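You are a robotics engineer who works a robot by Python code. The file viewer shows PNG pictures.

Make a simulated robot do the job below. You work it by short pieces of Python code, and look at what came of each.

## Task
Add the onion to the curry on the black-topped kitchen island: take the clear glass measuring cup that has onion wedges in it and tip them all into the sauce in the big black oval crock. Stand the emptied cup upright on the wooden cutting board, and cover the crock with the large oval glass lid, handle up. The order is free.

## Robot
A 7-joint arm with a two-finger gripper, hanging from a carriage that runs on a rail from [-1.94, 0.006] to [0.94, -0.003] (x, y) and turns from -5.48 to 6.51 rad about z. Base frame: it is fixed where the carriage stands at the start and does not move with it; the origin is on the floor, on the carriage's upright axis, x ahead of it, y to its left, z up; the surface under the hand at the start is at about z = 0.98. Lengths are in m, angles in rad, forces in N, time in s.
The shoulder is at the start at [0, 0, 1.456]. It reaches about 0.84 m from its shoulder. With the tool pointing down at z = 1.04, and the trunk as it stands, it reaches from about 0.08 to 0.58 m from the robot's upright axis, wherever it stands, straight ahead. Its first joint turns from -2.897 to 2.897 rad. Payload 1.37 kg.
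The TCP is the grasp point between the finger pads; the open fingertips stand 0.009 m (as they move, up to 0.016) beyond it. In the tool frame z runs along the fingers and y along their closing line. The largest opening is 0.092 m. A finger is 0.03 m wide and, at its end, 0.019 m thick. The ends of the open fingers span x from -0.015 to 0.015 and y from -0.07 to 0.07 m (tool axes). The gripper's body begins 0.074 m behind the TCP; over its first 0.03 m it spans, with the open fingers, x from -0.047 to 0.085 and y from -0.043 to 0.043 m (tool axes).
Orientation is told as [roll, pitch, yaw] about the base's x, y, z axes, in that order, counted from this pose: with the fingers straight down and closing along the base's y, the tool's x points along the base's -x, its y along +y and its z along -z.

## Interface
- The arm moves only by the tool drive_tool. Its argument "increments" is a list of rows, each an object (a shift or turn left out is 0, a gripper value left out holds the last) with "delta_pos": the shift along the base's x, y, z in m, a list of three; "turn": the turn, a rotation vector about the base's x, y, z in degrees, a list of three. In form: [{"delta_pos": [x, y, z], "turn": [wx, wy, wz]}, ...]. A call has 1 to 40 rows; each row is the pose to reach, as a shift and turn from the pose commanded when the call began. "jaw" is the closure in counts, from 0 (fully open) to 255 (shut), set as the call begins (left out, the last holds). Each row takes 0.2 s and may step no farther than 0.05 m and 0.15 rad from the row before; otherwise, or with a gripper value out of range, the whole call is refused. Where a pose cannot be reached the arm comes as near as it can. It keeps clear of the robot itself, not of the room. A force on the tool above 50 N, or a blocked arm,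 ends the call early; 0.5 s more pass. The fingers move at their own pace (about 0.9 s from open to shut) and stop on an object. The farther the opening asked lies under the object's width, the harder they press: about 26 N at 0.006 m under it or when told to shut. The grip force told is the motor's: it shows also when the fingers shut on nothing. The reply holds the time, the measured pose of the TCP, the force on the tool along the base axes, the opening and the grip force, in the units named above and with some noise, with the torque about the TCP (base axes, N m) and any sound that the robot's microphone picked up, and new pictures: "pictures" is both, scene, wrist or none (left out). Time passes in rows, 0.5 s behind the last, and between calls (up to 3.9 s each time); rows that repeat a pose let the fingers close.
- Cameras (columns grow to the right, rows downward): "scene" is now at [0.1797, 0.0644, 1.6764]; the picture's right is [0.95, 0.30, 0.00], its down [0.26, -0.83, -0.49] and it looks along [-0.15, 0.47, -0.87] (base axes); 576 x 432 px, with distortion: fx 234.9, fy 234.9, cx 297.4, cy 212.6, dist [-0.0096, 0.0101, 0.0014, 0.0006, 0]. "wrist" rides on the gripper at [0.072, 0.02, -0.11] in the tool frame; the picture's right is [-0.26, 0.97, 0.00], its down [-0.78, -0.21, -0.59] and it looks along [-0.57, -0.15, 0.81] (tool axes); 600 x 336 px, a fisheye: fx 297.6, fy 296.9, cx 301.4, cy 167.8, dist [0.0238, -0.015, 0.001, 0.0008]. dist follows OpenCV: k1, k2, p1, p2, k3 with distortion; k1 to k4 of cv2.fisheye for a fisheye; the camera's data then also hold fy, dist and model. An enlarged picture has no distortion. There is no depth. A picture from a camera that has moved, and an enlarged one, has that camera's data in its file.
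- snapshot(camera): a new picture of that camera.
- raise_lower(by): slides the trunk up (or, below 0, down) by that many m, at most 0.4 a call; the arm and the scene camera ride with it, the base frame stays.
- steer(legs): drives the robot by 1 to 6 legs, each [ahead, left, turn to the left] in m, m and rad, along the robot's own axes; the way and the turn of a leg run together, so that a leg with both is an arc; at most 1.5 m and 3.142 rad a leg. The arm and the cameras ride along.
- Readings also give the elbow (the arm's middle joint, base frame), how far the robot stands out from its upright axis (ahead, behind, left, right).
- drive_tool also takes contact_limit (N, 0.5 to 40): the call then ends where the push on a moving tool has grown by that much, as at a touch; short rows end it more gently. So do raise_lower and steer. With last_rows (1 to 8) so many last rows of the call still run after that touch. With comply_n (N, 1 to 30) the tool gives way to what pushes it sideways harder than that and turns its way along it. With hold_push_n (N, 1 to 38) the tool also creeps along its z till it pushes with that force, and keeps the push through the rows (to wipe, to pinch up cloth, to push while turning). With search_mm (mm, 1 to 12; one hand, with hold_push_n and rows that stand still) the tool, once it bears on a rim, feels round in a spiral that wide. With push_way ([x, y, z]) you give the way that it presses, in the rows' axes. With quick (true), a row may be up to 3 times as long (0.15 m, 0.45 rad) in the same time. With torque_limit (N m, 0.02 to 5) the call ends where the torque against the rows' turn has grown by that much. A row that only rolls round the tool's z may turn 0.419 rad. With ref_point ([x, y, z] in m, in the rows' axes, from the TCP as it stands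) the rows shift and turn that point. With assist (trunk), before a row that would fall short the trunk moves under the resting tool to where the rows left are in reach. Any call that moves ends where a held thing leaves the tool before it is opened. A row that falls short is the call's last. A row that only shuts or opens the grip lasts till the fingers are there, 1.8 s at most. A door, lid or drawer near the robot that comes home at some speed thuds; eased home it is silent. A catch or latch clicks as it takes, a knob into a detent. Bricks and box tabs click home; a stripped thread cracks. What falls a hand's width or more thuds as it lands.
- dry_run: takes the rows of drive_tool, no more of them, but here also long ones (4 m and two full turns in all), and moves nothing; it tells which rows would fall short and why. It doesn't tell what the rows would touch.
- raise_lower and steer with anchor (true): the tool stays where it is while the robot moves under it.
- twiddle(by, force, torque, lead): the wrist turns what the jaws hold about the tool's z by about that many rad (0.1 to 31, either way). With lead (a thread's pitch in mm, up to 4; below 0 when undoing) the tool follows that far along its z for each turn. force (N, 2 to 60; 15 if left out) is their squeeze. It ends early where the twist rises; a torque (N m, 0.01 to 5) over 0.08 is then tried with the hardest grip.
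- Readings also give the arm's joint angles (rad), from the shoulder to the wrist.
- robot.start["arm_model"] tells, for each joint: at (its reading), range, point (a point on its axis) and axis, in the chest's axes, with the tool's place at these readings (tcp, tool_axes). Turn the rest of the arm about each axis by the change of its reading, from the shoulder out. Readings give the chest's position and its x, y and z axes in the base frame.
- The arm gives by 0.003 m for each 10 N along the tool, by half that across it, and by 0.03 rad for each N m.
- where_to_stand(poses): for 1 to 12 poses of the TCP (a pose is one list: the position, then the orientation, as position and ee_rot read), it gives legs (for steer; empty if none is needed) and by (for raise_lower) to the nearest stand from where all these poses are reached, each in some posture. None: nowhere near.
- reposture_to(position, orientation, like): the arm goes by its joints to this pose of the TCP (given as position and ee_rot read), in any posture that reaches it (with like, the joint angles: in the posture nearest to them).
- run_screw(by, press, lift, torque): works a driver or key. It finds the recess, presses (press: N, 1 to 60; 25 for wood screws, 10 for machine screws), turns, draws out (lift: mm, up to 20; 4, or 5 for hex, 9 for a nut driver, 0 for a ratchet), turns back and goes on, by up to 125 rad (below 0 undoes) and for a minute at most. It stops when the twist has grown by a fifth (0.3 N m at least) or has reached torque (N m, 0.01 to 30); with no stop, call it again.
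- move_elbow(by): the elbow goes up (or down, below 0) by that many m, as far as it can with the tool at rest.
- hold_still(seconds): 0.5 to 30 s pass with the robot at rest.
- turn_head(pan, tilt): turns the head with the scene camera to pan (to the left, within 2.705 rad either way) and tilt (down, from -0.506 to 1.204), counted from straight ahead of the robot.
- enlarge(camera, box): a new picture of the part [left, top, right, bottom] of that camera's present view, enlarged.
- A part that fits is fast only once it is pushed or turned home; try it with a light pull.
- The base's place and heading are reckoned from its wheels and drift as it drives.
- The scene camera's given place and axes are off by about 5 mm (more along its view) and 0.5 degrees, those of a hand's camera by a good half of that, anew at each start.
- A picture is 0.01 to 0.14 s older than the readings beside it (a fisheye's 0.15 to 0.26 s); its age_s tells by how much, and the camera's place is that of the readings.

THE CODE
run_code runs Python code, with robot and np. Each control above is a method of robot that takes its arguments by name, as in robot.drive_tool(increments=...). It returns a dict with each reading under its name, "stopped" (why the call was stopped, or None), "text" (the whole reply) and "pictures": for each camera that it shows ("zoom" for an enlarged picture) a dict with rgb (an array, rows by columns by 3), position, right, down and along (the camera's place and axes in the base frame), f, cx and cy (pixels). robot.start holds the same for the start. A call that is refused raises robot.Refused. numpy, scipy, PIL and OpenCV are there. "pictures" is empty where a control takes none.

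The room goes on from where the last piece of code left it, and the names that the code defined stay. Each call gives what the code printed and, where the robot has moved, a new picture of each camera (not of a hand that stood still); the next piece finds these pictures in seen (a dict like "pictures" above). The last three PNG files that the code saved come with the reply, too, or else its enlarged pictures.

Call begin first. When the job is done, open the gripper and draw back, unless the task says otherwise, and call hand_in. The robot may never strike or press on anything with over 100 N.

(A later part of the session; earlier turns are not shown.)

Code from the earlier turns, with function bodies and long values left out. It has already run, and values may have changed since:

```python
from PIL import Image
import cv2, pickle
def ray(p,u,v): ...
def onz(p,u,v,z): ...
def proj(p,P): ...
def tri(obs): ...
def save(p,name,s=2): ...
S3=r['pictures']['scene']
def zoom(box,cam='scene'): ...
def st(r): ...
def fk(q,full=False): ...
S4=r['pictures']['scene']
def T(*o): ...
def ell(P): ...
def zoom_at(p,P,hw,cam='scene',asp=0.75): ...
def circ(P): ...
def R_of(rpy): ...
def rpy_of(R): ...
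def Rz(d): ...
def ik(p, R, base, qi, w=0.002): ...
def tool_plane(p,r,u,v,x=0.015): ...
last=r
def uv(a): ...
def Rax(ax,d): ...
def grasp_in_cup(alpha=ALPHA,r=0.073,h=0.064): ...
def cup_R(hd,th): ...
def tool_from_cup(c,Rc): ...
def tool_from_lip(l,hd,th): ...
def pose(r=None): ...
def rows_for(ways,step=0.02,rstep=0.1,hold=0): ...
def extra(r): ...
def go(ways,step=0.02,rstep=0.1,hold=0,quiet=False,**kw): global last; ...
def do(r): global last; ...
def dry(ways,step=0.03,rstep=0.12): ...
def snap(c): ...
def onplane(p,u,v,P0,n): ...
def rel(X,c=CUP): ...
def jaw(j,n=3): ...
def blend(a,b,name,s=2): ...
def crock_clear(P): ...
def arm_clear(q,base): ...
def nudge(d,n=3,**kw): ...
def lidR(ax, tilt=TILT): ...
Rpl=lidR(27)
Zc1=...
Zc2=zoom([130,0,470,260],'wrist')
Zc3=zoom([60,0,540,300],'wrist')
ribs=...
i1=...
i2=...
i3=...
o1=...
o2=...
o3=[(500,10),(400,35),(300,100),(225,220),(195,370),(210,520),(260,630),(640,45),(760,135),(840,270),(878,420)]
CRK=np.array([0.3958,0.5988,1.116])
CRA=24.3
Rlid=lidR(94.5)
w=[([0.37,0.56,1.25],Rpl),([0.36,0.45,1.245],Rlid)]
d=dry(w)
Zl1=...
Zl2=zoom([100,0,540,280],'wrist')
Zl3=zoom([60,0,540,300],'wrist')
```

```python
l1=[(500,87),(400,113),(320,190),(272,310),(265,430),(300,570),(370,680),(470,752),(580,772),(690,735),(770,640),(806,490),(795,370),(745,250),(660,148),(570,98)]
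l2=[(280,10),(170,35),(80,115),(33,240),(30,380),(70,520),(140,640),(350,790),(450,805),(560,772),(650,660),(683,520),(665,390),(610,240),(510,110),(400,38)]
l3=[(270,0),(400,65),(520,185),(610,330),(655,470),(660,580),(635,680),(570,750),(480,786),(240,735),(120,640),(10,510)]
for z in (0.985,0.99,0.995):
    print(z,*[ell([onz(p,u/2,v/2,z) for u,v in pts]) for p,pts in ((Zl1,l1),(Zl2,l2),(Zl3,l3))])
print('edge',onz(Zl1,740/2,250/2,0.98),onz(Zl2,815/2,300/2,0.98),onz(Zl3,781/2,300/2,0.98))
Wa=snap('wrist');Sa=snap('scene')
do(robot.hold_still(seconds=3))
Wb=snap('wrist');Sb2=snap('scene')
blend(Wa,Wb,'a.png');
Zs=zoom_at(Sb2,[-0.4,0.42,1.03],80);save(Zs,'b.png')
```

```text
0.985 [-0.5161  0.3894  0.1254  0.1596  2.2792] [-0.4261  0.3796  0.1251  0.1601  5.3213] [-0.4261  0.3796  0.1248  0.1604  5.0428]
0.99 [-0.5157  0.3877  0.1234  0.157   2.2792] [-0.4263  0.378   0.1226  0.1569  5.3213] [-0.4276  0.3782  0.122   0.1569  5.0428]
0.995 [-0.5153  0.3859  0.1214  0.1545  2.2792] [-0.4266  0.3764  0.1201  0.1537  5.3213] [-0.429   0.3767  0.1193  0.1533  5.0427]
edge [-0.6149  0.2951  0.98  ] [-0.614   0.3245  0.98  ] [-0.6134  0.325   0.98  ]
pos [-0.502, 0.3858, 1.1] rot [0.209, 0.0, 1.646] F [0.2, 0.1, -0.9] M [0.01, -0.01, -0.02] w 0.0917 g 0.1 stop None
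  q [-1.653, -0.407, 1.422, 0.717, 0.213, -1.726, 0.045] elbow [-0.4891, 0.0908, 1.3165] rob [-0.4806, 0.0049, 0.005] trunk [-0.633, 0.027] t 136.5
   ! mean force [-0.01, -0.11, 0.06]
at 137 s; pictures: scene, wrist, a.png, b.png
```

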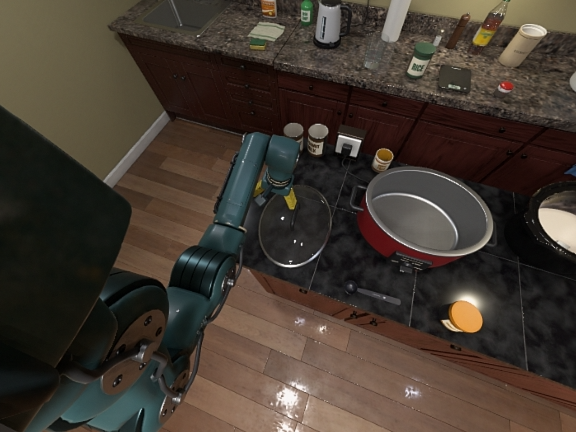

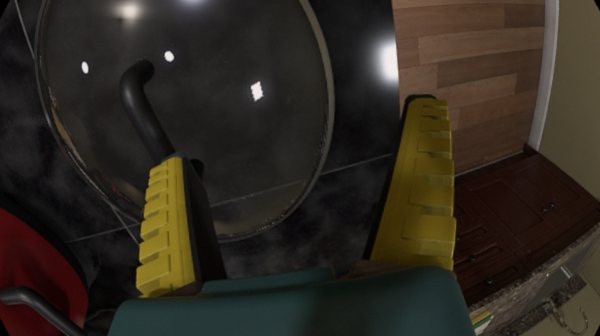

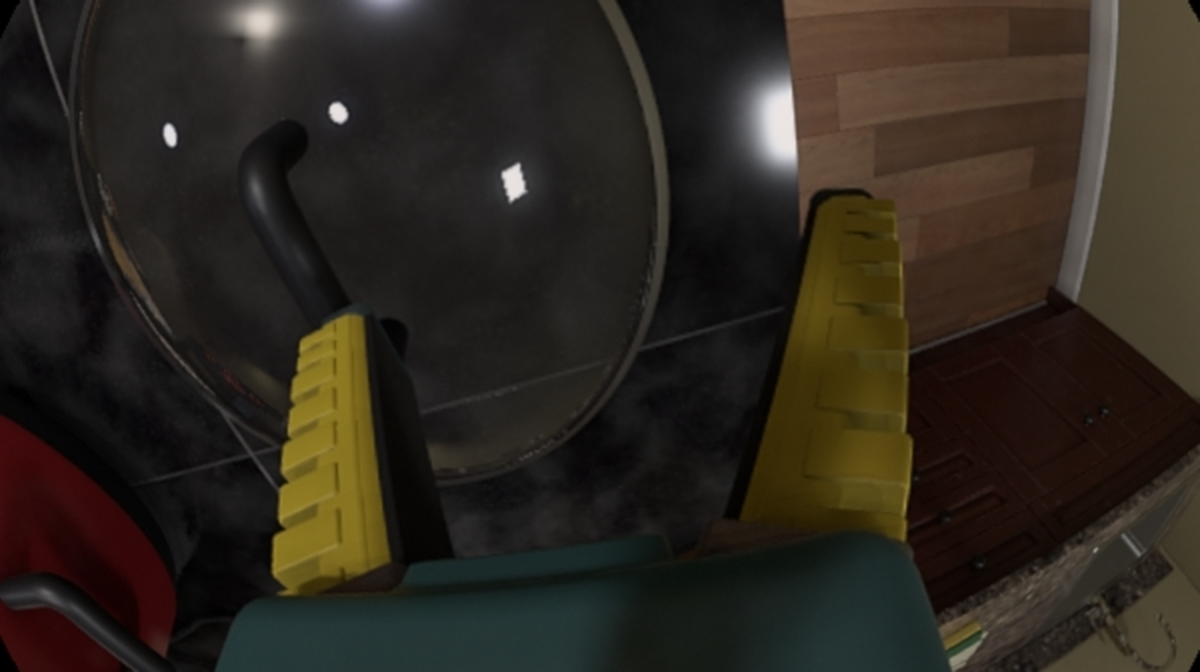

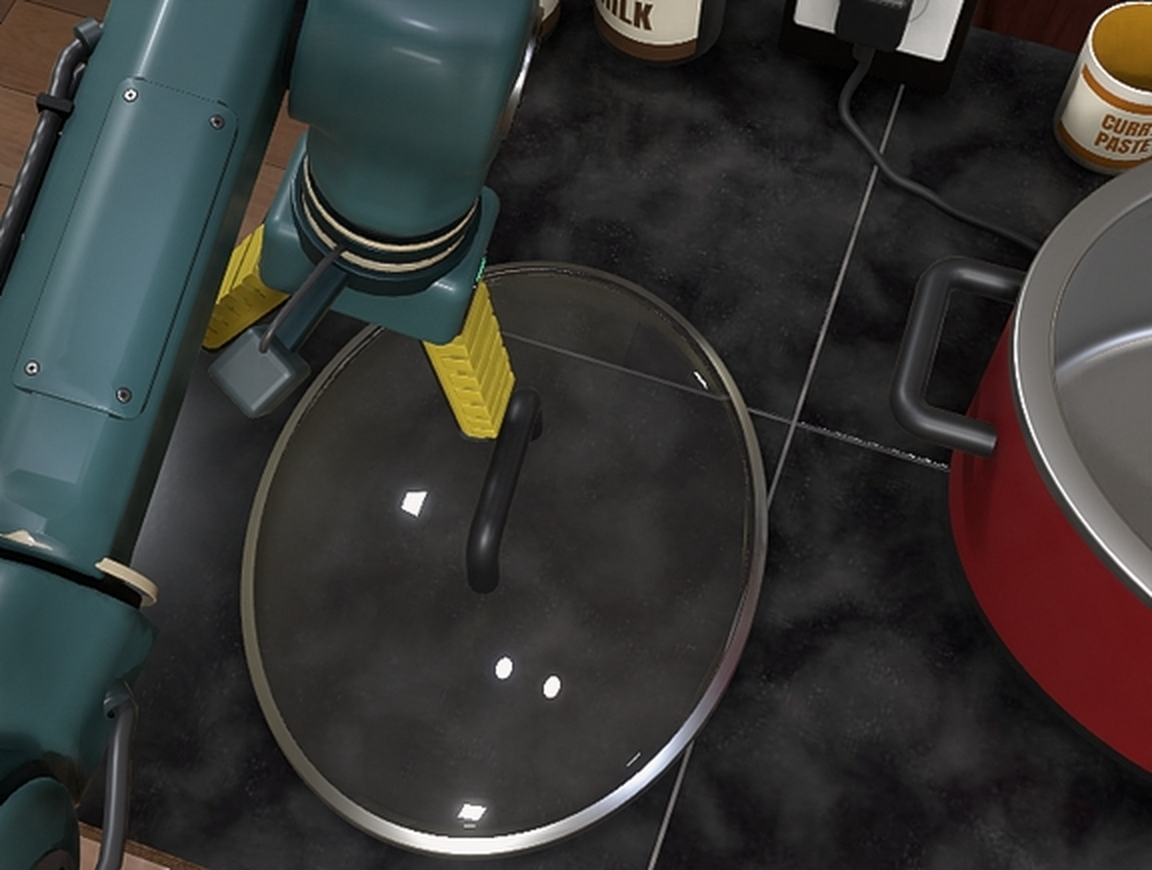

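```python
print('post base',T((Zl2,373,470),(Zl3,304,470)))
print('bend',T((Zl2,377,510),(Zl3,277,505)))
# bar as a line: intersect view planes
def plane(p,a,b):
    o,d1=ray(p,a[0]/2,a[1]/2);_,d2=ray(p,b[0]/2,b[1]/2);n=np.cross(d1,d2);return o,n/np.linalg.norm(n)
pl=[plane(Zl2,(391,545),(450,677)),plane(Zl3,(300,550),(355,622))]
d=np.cross(pl[0][1],pl[1][1]);d/=np.linalg.norm(d)
X=np.linalg.solve(np.array([pl[0][1],pl[1][1],[0,1,0]]),[pl[0][1]@pl[0][0],pl[1][1]@pl[1][0],0.38]);print(X,d)
for z in (1.045,1.05,1.055): print(z,onz(Zl2,377/2,510/2,z),onz(Zl2,456/2,690/2,z),onz(Zl3,277/2,505/2,z),onz(Zl3,355/2,622/2,z))
a=onz(Zl2,393/2,600/2,1.05);b=onz(Zl2,434/2,583/2,1.05);print(np.linalg.norm(a-b))
```

```text
post base (array([-0.4227,  0.3383,  1.0216]), [0.0001, 0.0001])
bend (array([-0.4228,  0.3423,  1.0537]), [0.0014, 0.0014])
[-0.4254  0.38    1.0524] [ 0.0815 -0.9895  0.1196]
1.045 [-0.4217  0.3458  1.045 ] [-0.4284  0.4197  1.045 ] [-0.4193  0.3425  1.045 ] [-0.4225  0.3851  1.045 ]
1.05 [-0.4221  0.3446  1.05  ] [-0.4287  0.4165  1.05  ] [-0.4216  0.3416  1.05  ] [-0.4246  0.3829  1.05  ]
1.055 [-0.4226  0.3434  1.055 ] [-0.429   0.4133  1.055 ] [-0.4238  0.3407  1.055 ] [-0.4267  0.3807  1.055 ]
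0.015171009151153866
at 137 s; pictures: none, as the robot has not moved
```

```python
LA=95.2
Rlid=lidR(LA)
BAR=np.array([-0.4256,0.3795,1.052])+0.0038*Rlid[:,1]
pgl=BAR+0.0085*Rlid[:,2]
go([([-0.49,0.38,1.115],Rlid),(pgl-0.07*Rlid[:,2],Rlid)],step=0.015,hold=2,jaw=160)
go([(pgl-0.035*Rlid[:,2],Rlid)],step=0.01,hold=3)
Wl4=snap('wrist');rl4=last
def mark(p,pts,name,s=2,col=(0,255,0)):
    im=cv2.resize(np.ascontiguousarray(p['rgb']).astype(np.uint8),None,fx=s,fy=s,interpolation=cv2.INTER_CUBIC)
    for u,v in proj(p,pts):
        if np.isfinite(u) and abs(u)<5000 and abs(v)<5000: cv2.circle(im,(int(round((u+0.5)*s-0.5)),int(round((v+0.5)*s-0.5))),2,col,-1)
    Image.fromarray(im).save(name)
t=np.radians(np.arange(0,360,10))
def ring(c,ang,a,b): return np.array(c)+np.outer(a*np.cos(t),uv(ang))+np.outer(b*np.sin(t),uv(ang+90))
mark(Wl4,np.vstack([ring([-0.4261,0.3796,0.985],LA,0.160,0.125),[np.array([-0.4256,0.3795,1.052])+s*uv(LA) for s in (-0.035,0,0.035)]]),'a.png')
Zs=zoom_at(Sb2,[-0.43,0.39,1.08],48);save(Zs,'b.png')
```

```text
pos [-0.4152, 0.3796, 1.1127] rot [0.212, -0.001, 1.665] F [0.2, 0.0, 0.4] M [0.0, 0.0, 0.0] w 0.0347 g 2.4 stop None
  q [-1.428, -0.353, 1.41, 0.705, 0.211, -1.805, -0.187] elbow [-0.4647, 0.0983, 1.3204] rob [-0.4807, 0.0049, 0.005] trunk [-0.633, 0.027] t 138.4
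   ! mean force [0.43, 0.19, -0.23]
   ! joints allow a turn about the tool's z of [3.142, -2.793]
pos [-0.4259, 0.3787, 1.0795] rot [0.208, -0.001, 1.664] F [-0.2, -1.0, -0.3] M [0.0, -0.01, 0.0] w 0.0347 g 2.8 stop None
  q [-1.452, -0.351, 1.344, 0.688, 0.208, -1.719, -0.18] elbow [-0.4726, 0.0987, 1.3134] rob [-0.4806, 0.0049, 0.005] trunk [-0.633, 0.027] t 139.9
   ! mean force [-0.18, 0.58, 0.17]
   ! joints allow a turn about the tool's z of [3.142, -2.793]
at 140 s; pictures: scene, wrist, a.png, b.png
```

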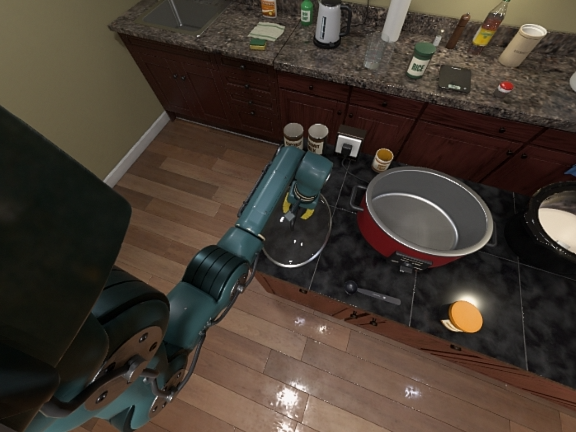

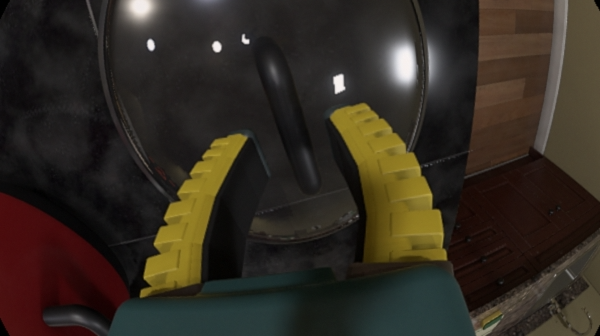

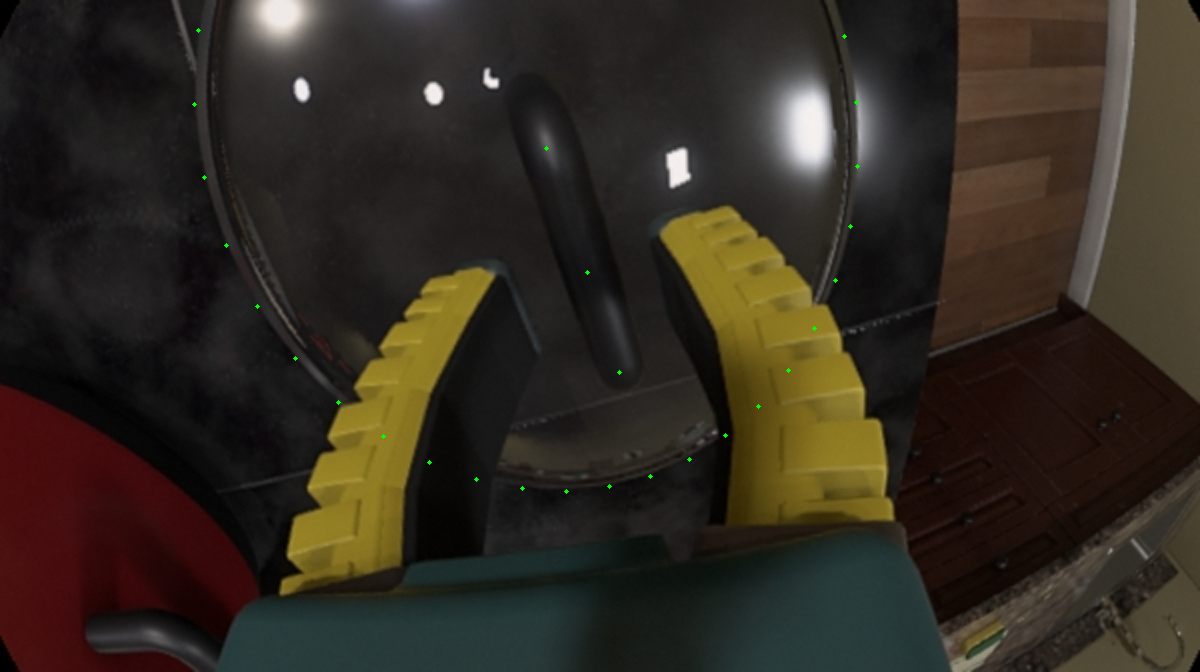

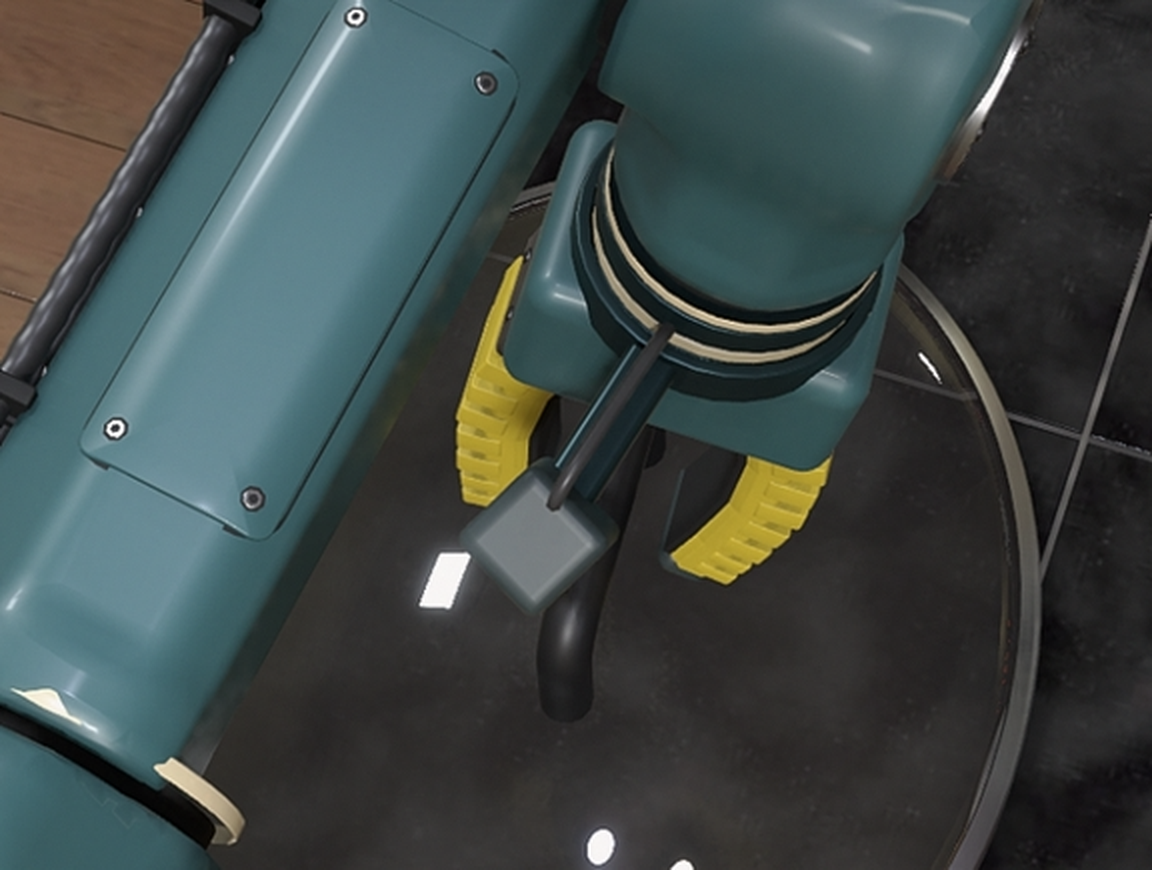

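```python
go([(pgl+0.001*Rlid[:,1],Rlid)],step=0.004,contact_limit=2.5,hold=2)
Wl5=snap('wrist');rl5=last
mark(Wl5,np.vstack([ring([-0.4261,0.3796,0.985],LA,0.160,0.125),[np.array([-0.4256,0.3795,1.052])+s*uv(LA) for s in (-0.035,0,0.035)]]),'a.png')
Zs=zoom_at(Sb2,[-0.43,0.39,1.06],48);save(Zs,'b.png')
```

```text
pos [-0.4312, 0.3795, 1.0441] rot [0.211, -0.001, 1.655] F [0.9, 0.9, 0.7] M [0.0, 0.02, -0.01] w 0.0347 g 2.4 stop None
  q [-1.47, -0.325, 1.265, 0.654, 0.208, -1.632, -0.173] elbow [-0.4728, 0.0974, 1.3055] rob [-0.4806, 0.0049, 0.005] trunk [-0.633, 0.027] t 142.3
   ! mean force [-0.55, -0.29, 0.16]
   ! joints allow a turn about the tool's z of [3.142, -2.793]
at 142 s; pictures: scene, wrist, a.png, b.png
```

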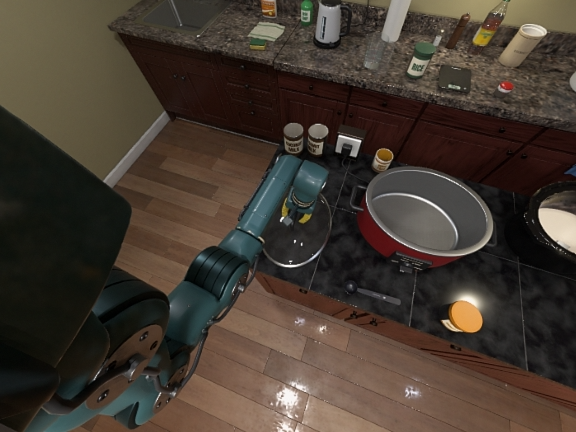

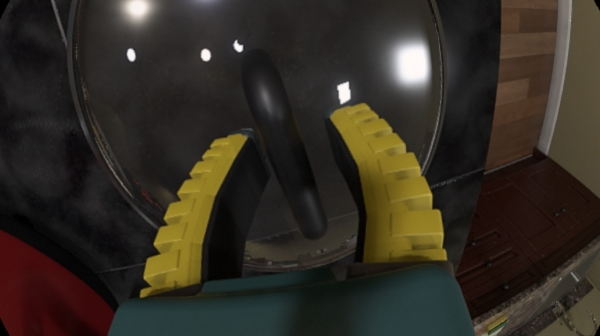

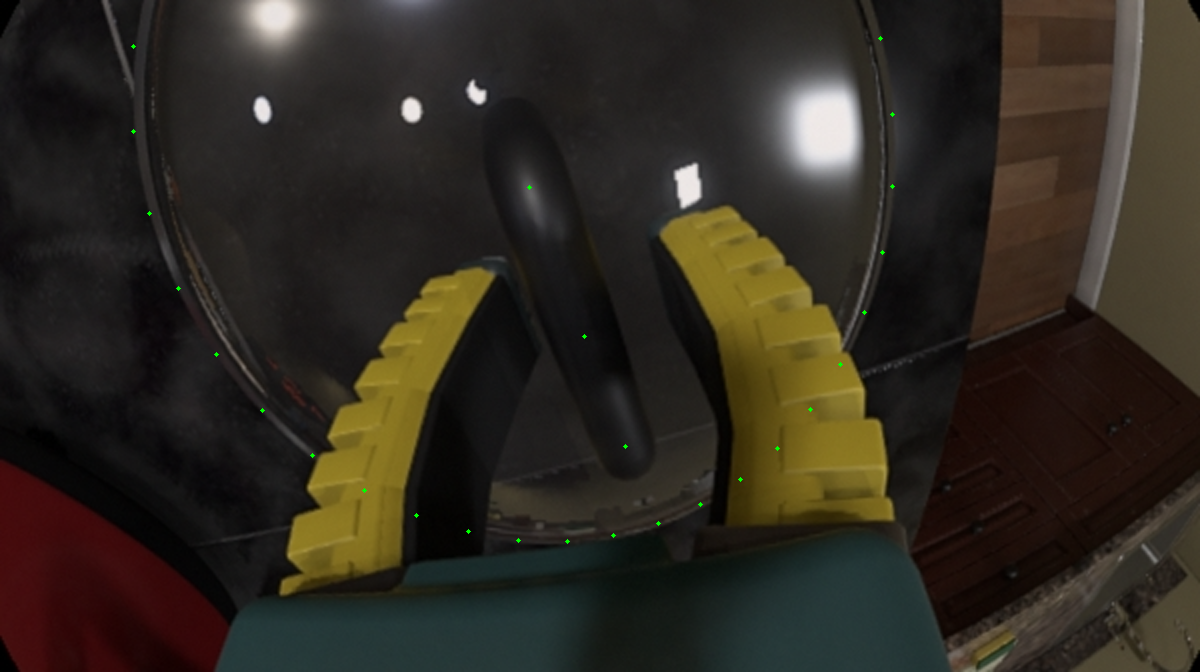

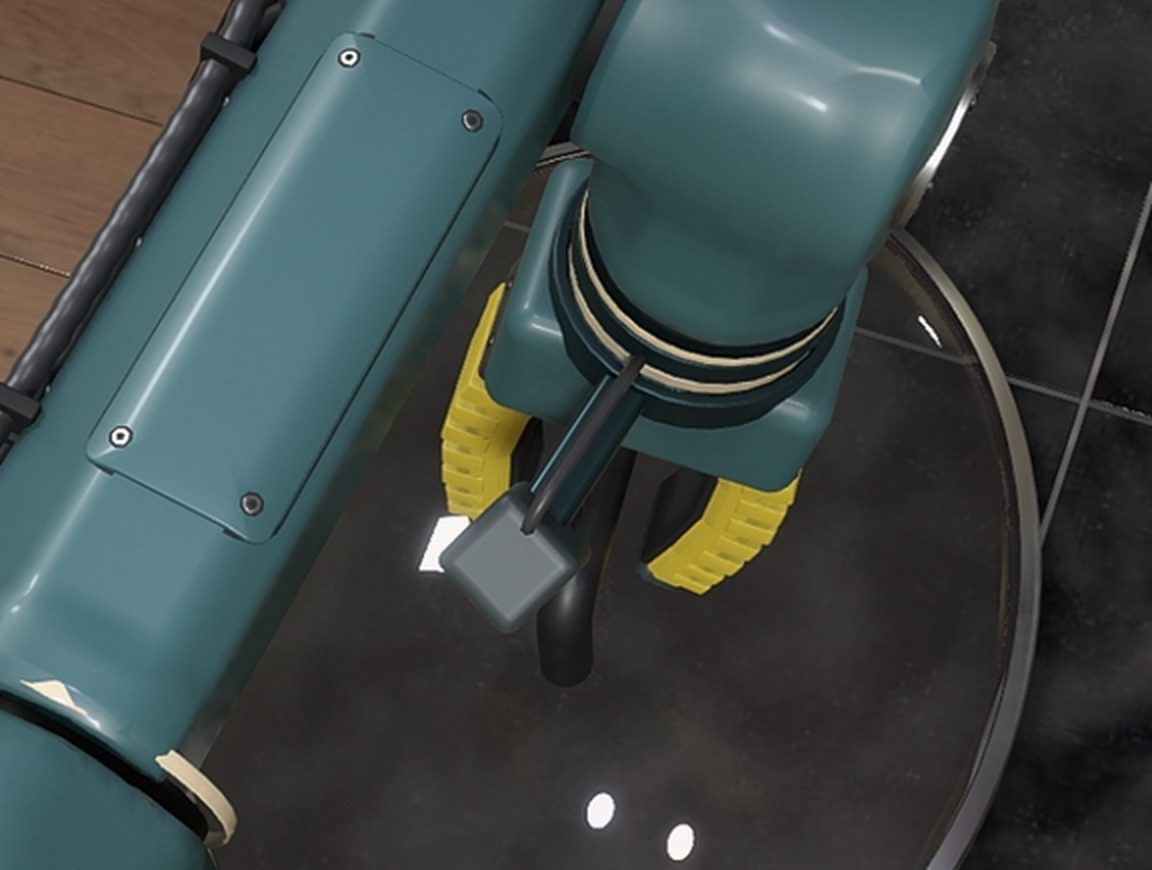

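```python
go([(pgl+0.003*Rlid[:,2]+0.0003*Rlid[:,1],Rlid)],step=0.001,contact_limit=2,hold=2)
for j in (195,220,255): jaw(j,4)
Wl6=snap('wrist');rl6=last
mark(Wl6,np.vstack([ring([-0.4261,0.3796,0.985],LA,0.160,0.125),[np.array([-0.4256,0.3795,1.052])+s*uv(LA) for s in (-0.035,0,0.035)]]),'a.png')
Zs=zoom_at(Sb2,[-0.43,0.39,1.04],64);save(Zs,'b.png')
```

```text
pos [-0.4312, 0.3794, 1.0441] rot [0.211, 0.001, 1.655] F [0.9, 0.2, 0.7] M [0.0, -0.01, -0.01] w 0.0347 g 2.2 stop stopped in row 2: the force on the tool changed by as much as was asked; the commanded pose now lies on the row's line, as far along as the tool got
  q [-1.47, -0.326, 1.265, 0.656, 0.206, -1.632, -0.173] elbow [-0.4728, 0.0974, 1.3055] rob [-0.4807, 0.0049, 0.005] trunk [-0.633, 0.027] t 143.3
   ! joints allow a turn about the tool's z of [3.142, -2.793]
   ! stopped in row 2 the force on the tool changed by as much as was asked; the commanded pose now lies on the row's line, as far along as the tool got
pos [-0.4312, 0.3794, 1.0441] rot [0.211, 0.001, 1.655] F [-0.4, 0.0, 0.3] M [0.02, 0.02, 0.01] w 0.0234 g 3.4 stop None
  q [-1.47, -0.326, 1.265, 0.656, 0.206, -1.632, -0.173] elbow [-0.4728, 0.0974, 1.3055] rob [-0.4806, 0.0049, 0.005] trunk [-0.633, 0.027] t 144.4
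   ! mean force [0.28, -0.2, 0.07]
   ! joints allow a turn about the tool's z of [3.142, -2.793]
pos [-0.4312, 0.3794, 1.044] rot [0.209, -0.001, 1.663] F [0.7, 0.6, 1.1] M [0.02, -0.01, 0.0] w 0.0138 g 3.0 stop None
  q [-1.47, -0.323, 1.264, 0.654, 0.206, -1.634, -0.182] elbow [-0.4728, 0.0974, 1.3055] rob [-0.4806, 0.0049, 0.005] trunk [-0.633, 0.027] t 145.6
   ! mean force [-0.03, -0.18, 0.03]
   ! joints allow a turn about the tool's z of [3.142, -2.793]
pos [-0.4316, 0.3794, 1.0438] rot [0.209, -0.001, 1.663] F [-1.0, 0.5, 0.1] M [-0.01, -0.04, -0.01] w 0.0 g 20.6 stop None
  q [-1.47, -0.323, 1.264, 0.654, 0.206, -1.634, -0.18] elbow [-0.4728, 0.0974, 1.3055] rob [-0.4807, 0.0049, 0.005] trunk [-0.633, 0.027] t 146.8
   ! mean force [-0.94, -0.09, 0.07]
   ! joints allow a turn about the tool's z of [3.142, -2.793]
at 147 s; pictures: scene, wrist, a.png, b.png
```

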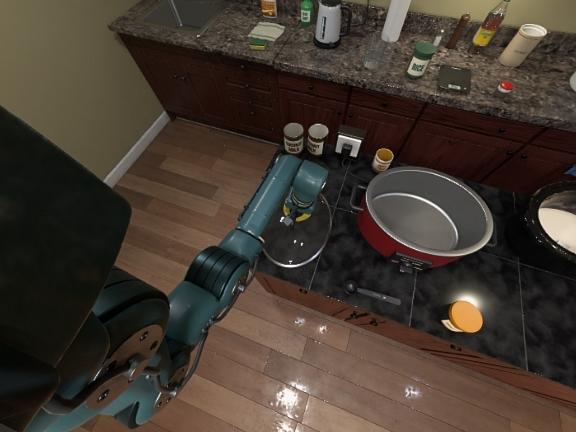

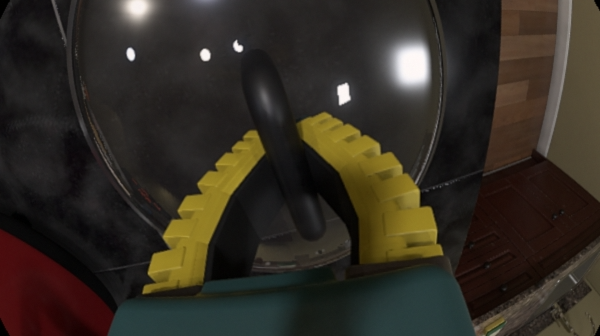

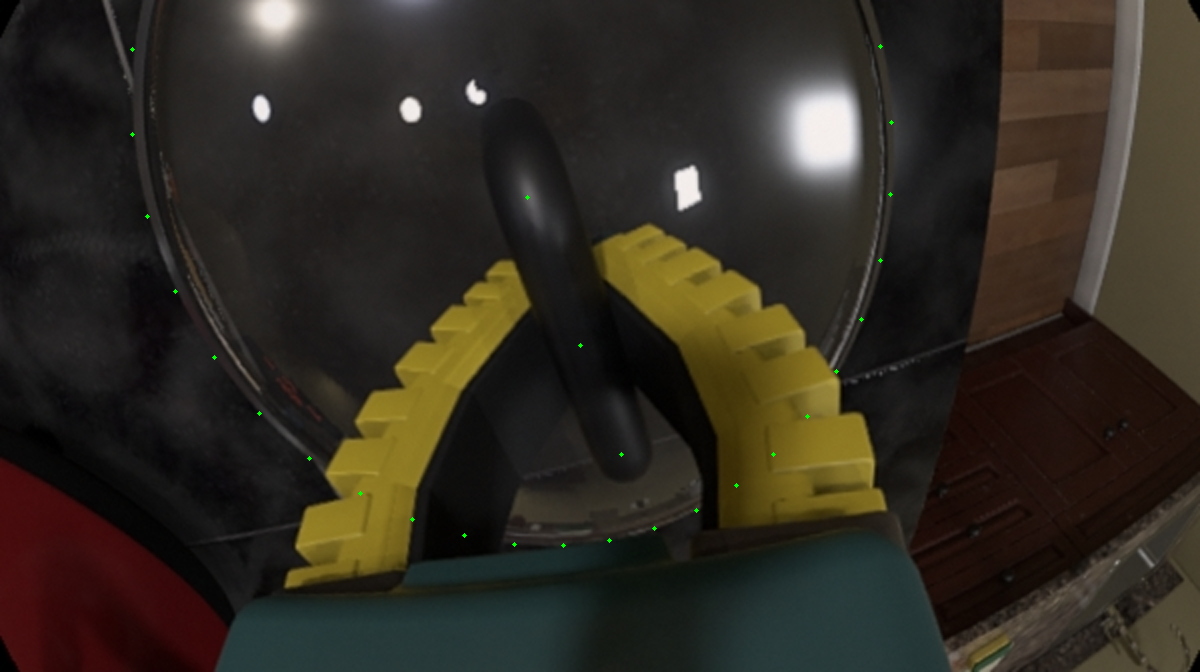

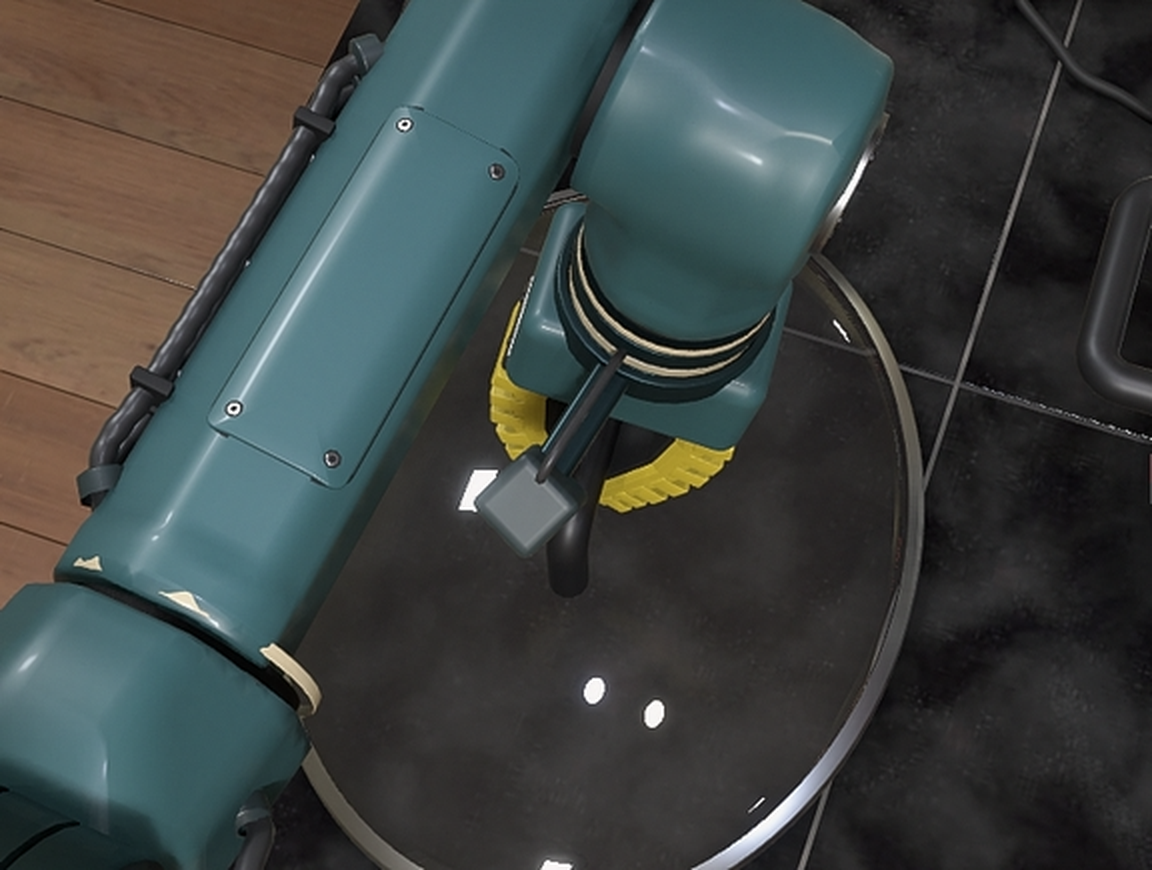

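```python
p,R=pose(); pl0,Rl0=p,R
go([(p+[0,0,0.025],R)],step=0.002,hold=5)
Wl7=snap('wrist');rl7=last
blend(Wl6,Wl7,'a.png')
Zs=zoom_at(Sb2,[-0.43,0.39,1.04],64);save(Zs,'b.png')
```

```text
pos [-0.433, 0.38, 1.0687] rot [0.21, -0.001, 1.663] F [-0.2, 0.5, -8.1] M [0.01, 0.04, -0.05] w 0.0 g 20.7 stop None
  q [-1.47, -0.349, 1.319, 0.689, 0.208, -1.696, -0.168] elbow [-0.4737, 0.0959, 1.3085] rob [-0.4806, 0.0049, 0.005] trunk [-0.633, 0.027] t 150.5
   ! mean force [-0.31, -0.03, -7.99]
   ! joints allow a turn about the tool's z of [3.142, -2.793]
at 151 s; pictures: scene, wrist, a.png, b.png
```

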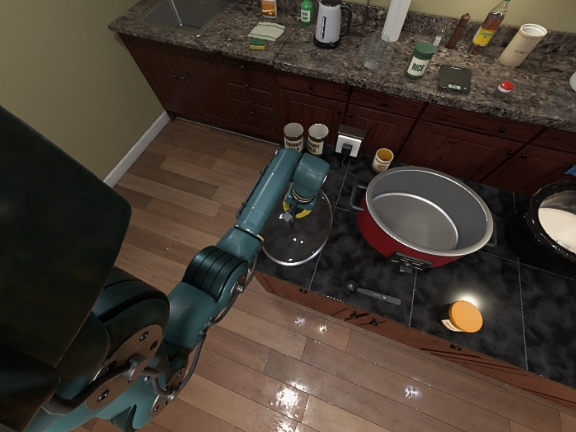

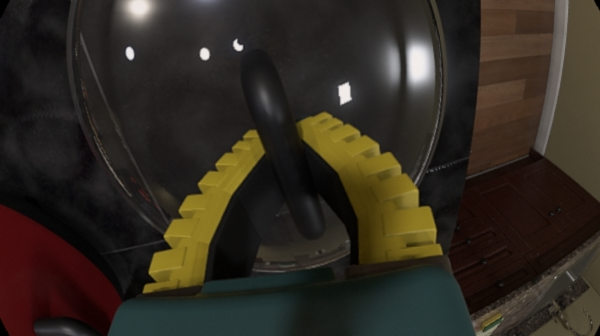

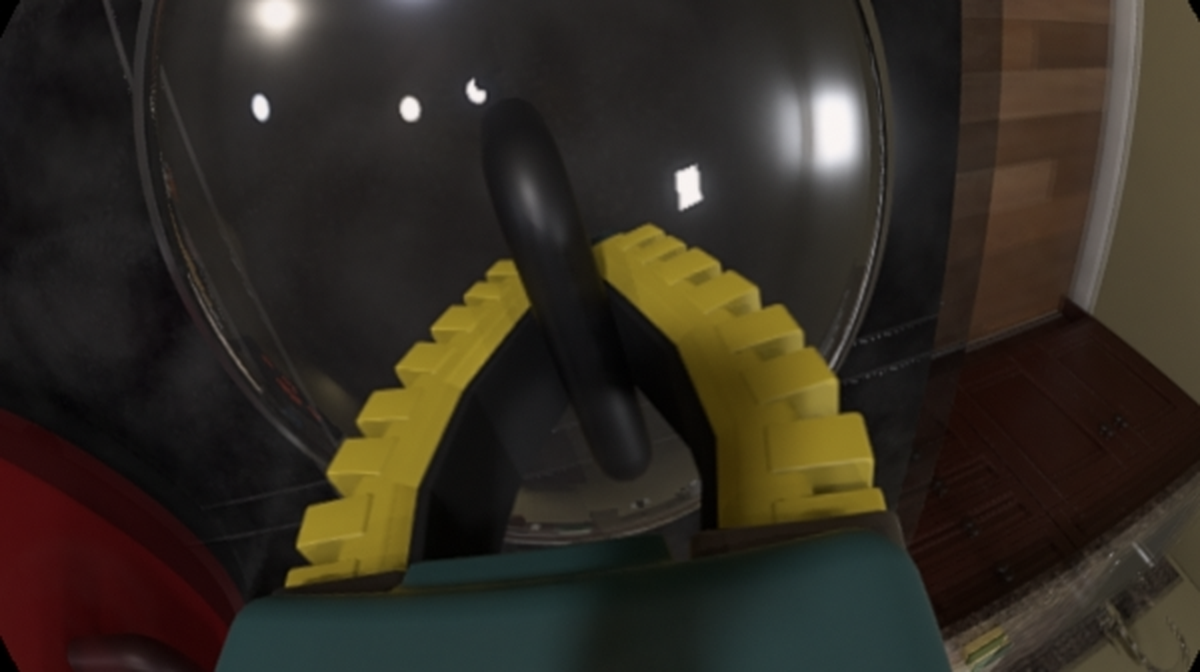

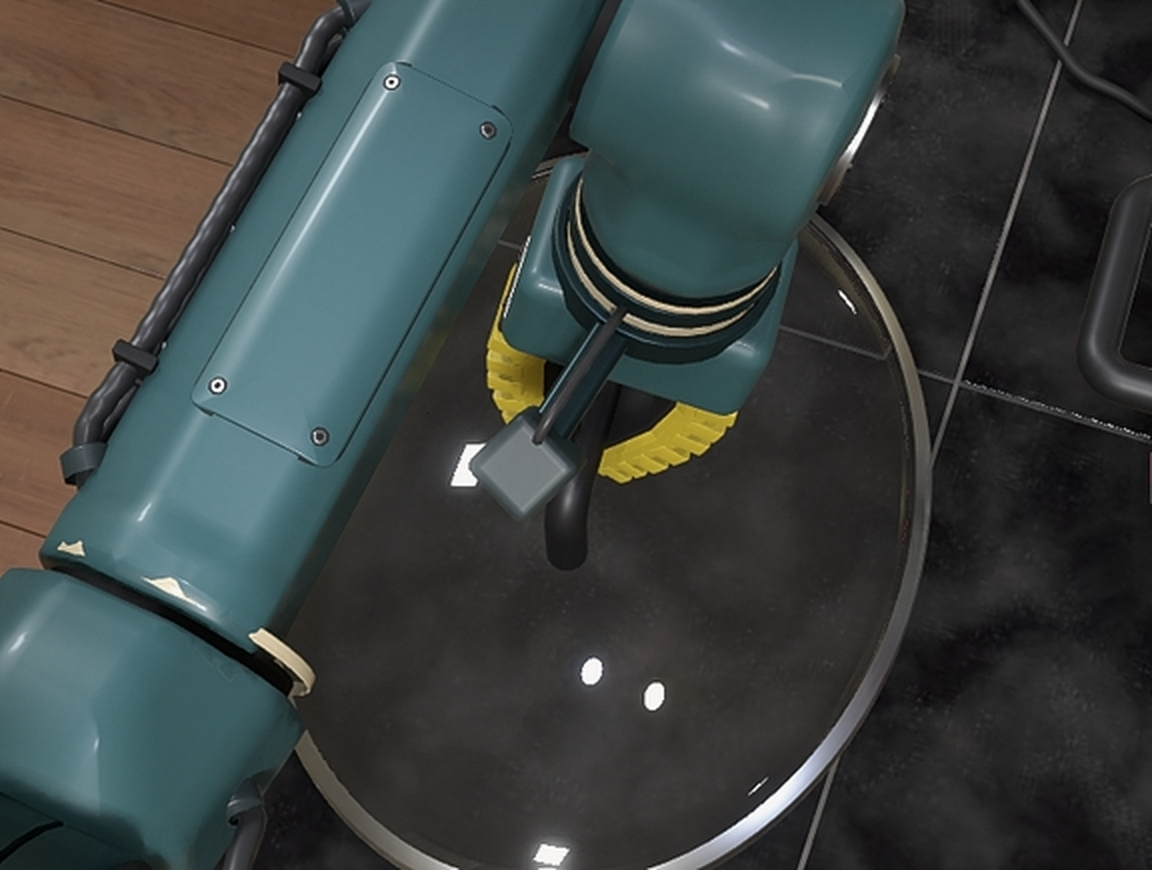

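```python
LC=np.array([-0.4265,0.3798,0.98])
lp=Rz(LA).T@(pl0-LC); lR=Rz(LA).T@Rl0; print(lp)
def tool_from_lid(c,a): return np.array(c)+Rz(a)@lp,Rz(a)@lR
do(robot.raise_lower(by=0.02))
w=[tool_from_lid([-0.47,0.40,1.09],LA),tool_from_lid([-0.48,0.46,1.18],LA),tool_from_lid([-0.47,0.50,1.205],70),tool_from_lid([-0.46,0.52,1.21],CRA)]
d=dry(w)
if 'every row is in reach' in d['text']:
    go(w[:2],step=0.012,rstep=0.05)
    go(w[2:],step=0.012,rstep=0.05,hold=3)
    blend(Wl7,snap('wrist'),'a.png')
```

```text
[0.0001 0.0051 0.0638]
pos [-0.432, 0.3789, 1.088] rot [0.21, -0.001, 1.663] F [-0.3, -0.1, -8.7] M [0.0, 0.02, 0.05] w 0.0 g 20.5 stop None
  q [-1.47, -0.351, 1.325, 0.684, 0.208, -1.695, -0.168] elbow [-0.4725, 0.0948, 1.3293] rob [-0.4806, 0.0049, 0.005] trunk [-0.653, 0.007] t 151.5
every row is in reach
pos [-0.4832, 0.4613, 1.2438] rot [0.21, -0.001, 1.663] F [-0.4, -0.4, -7.3] M [0.06, 0.05, -0.02] w 0.0 g 20.6 stop None
  q [-1.597, 0.093, 1.386, 0.445, 0.225, -1.927, 0.014] elbow [-0.4865, 0.1765, 1.4095] rob [-0.4806, 0.0049, 0.005] trunk [-0.653, 0.007] t 155.3
   ! joints allow a turn about the tool's z of [2.967, -2.967]
pos [-0.4645, 0.5229, 1.2756] rot [0.205, 0.004, 0.426] F [-0.1, 0.0, -7.5] M [0.04, -0.03, 0.01] w 0.0 g 20.6 stop None
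  q [-1.614, 0.237, 1.344, 0.347, 0.079, -1.737, 1.213] elbow [-0.4909, 0.1919, 1.4294] rob [-0.4806, 0.0049, 0.005] trunk [-0.662, -0.002] t 161.7
   ! mean force [0.0, -0.03, -8.09]
   ! joints allow a turn about the tool's z of [1.745, -4.189]
at 162 s; pictures: scene, wrist, a.png
```

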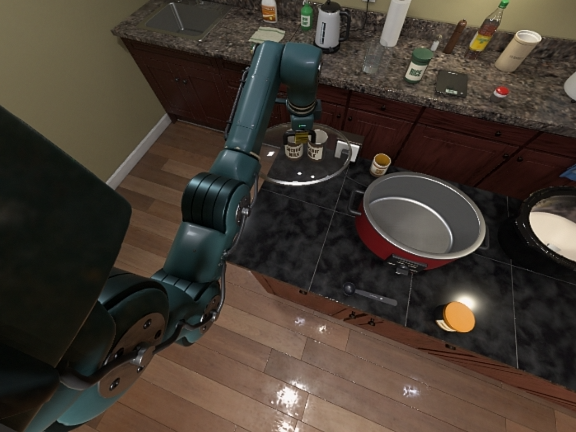

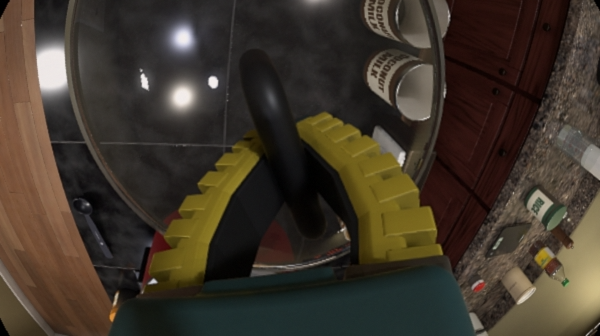

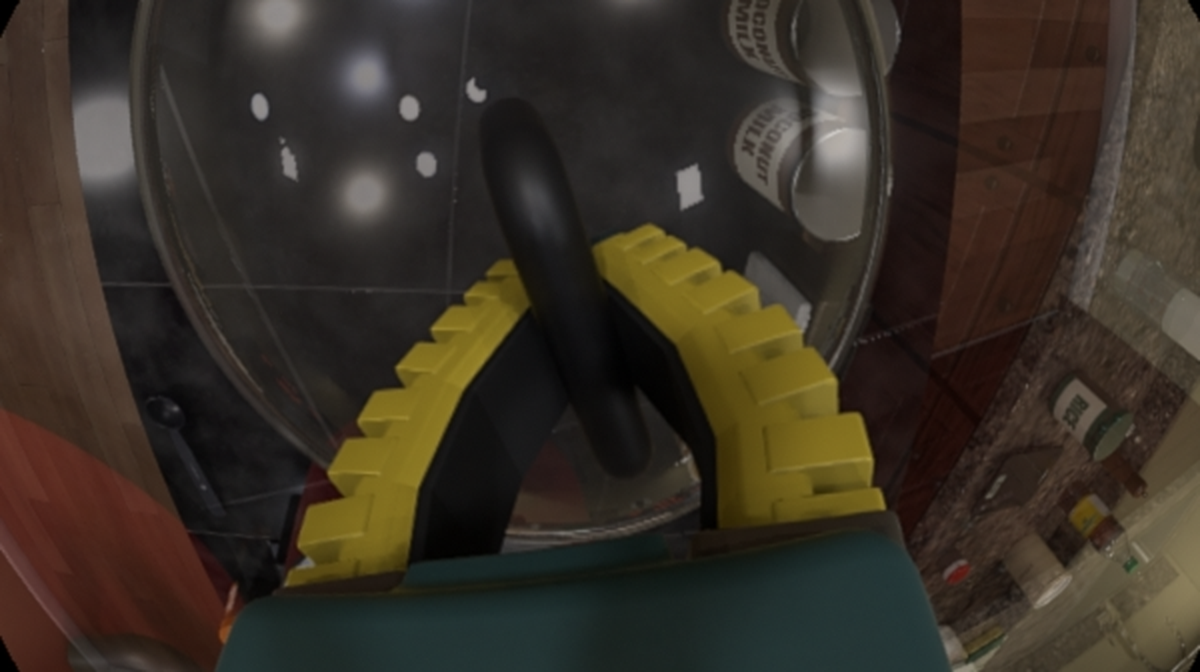

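```python
k4=[(668,430),(690,380),(760,348),(830,365),(880,405),(893,440),(865,480),(790,497),(710,480)]
k3=[(390,366),(450,380),(480,420),(465,470),(400,520),(320,541),(300,385),(255,415)]
for z in (1.12,1.14,1.16,1.18): print(z,ell([onz(S4,u/2,v/2,z) for u,v in k4]),ell([onz(S3,u/2,v/2,z) for u,v in k3]))
```

```text
1.12 [-0.0481  0.4943  0.1457  0.1814 97.4157] [-0.0649  0.5022  0.1484  0.18   87.9538]
1.14 [-0.0577  0.4811  0.1412  0.1757 97.4157] [-0.0551  0.487   0.1431  0.1736 87.9538]
1.16 [-0.0673  0.4679  0.1366  0.1701 97.4157] [-0.0452  0.4718  0.1378  0.1673 87.9538]
1.18 [-0.0768  0.4547  0.1321  0.1644 97.4157] [-0.0354  0.4566  0.1326  0.1609 87.9538]
at 162 s; pictures: none, as the robot has not moved
```

```python
do(robot.steer(legs=[[0.835,0,0]]))
do(robot.turn_head(pan=1.65,tilt=0.95))
w=[tool_from_lid(CRK+[0,0,0.085],CRA),tool_from_lid(CRK+[0,0,0.05],CRA),tool_from_lid(CRK+[0,0,-0.01],CRA)]
d=dry(w)
if 'every row is in reach' in d['text']:
    go(w[:2],step=0.008,rstep=0.04,hold=4)
Wp1=snap('wrist');rp1=last;Sp=snap('scene')
Zw=zoom([60,0,540,300],'wrist');save(Zw,'a.png')
Zs=zoom_at(Sp,[0.4,0.6,1.15],64);save(Zs,'b.png')
```

```text
pos [0.3676, 0.5211, 1.2748] rot [0.206, 0.003, 0.424] F [0.5, -0.7, -8.4] M [0.0, 0.0, 0.0] w 0.0 g 21.0 stop None
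  q [-1.613, 0.237, 1.344, 0.347, 0.079, -1.738, 1.213] elbow [0.3396, 0.1902, 1.4298] rob [0.3493, -0.0002, -0.001] trunk [-0.662, -0.002] t 166.2
pos [0.3681, 0.5211, 1.2748] rot [0.206, 0.003, 0.424] F [0.0, 0.8, -8.3] M [0.02, -0.01, 0.01] w 0.0 g 20.5 stop None
  q [-1.613, 0.237, 1.344, 0.347, 0.079, -1.738, 1.213] elbow [0.3396, 0.1902, 1.4298] rob [0.3496, -0.0002, -0.001] trunk [-0.662, -0.002] t 167.3
every row is in reach
pos [0.3962, 0.602, 1.233] rot [0.212, -0.002, 0.423] F [-0.6, -0.4, -7.9] M [0.0, 0.0, 0.0] w 0.0 g 21.0 stop None
  q [-1.557, 0.794, 0.745, 0.183, 0.089, -1.531, 1.14] elbow [0.3541, 0.2667, 1.4478] rob [0.3496, -0.0002, -0.001] trunk [-0.662, -0.002] t 171.4
   ! mean force [-0.08, -0.08, -8.33]
   ! joints allow a turn about the tool's z of [1.745, -4.014]
at 171 s; pictures: scene, wrist, a.png, b.png
```

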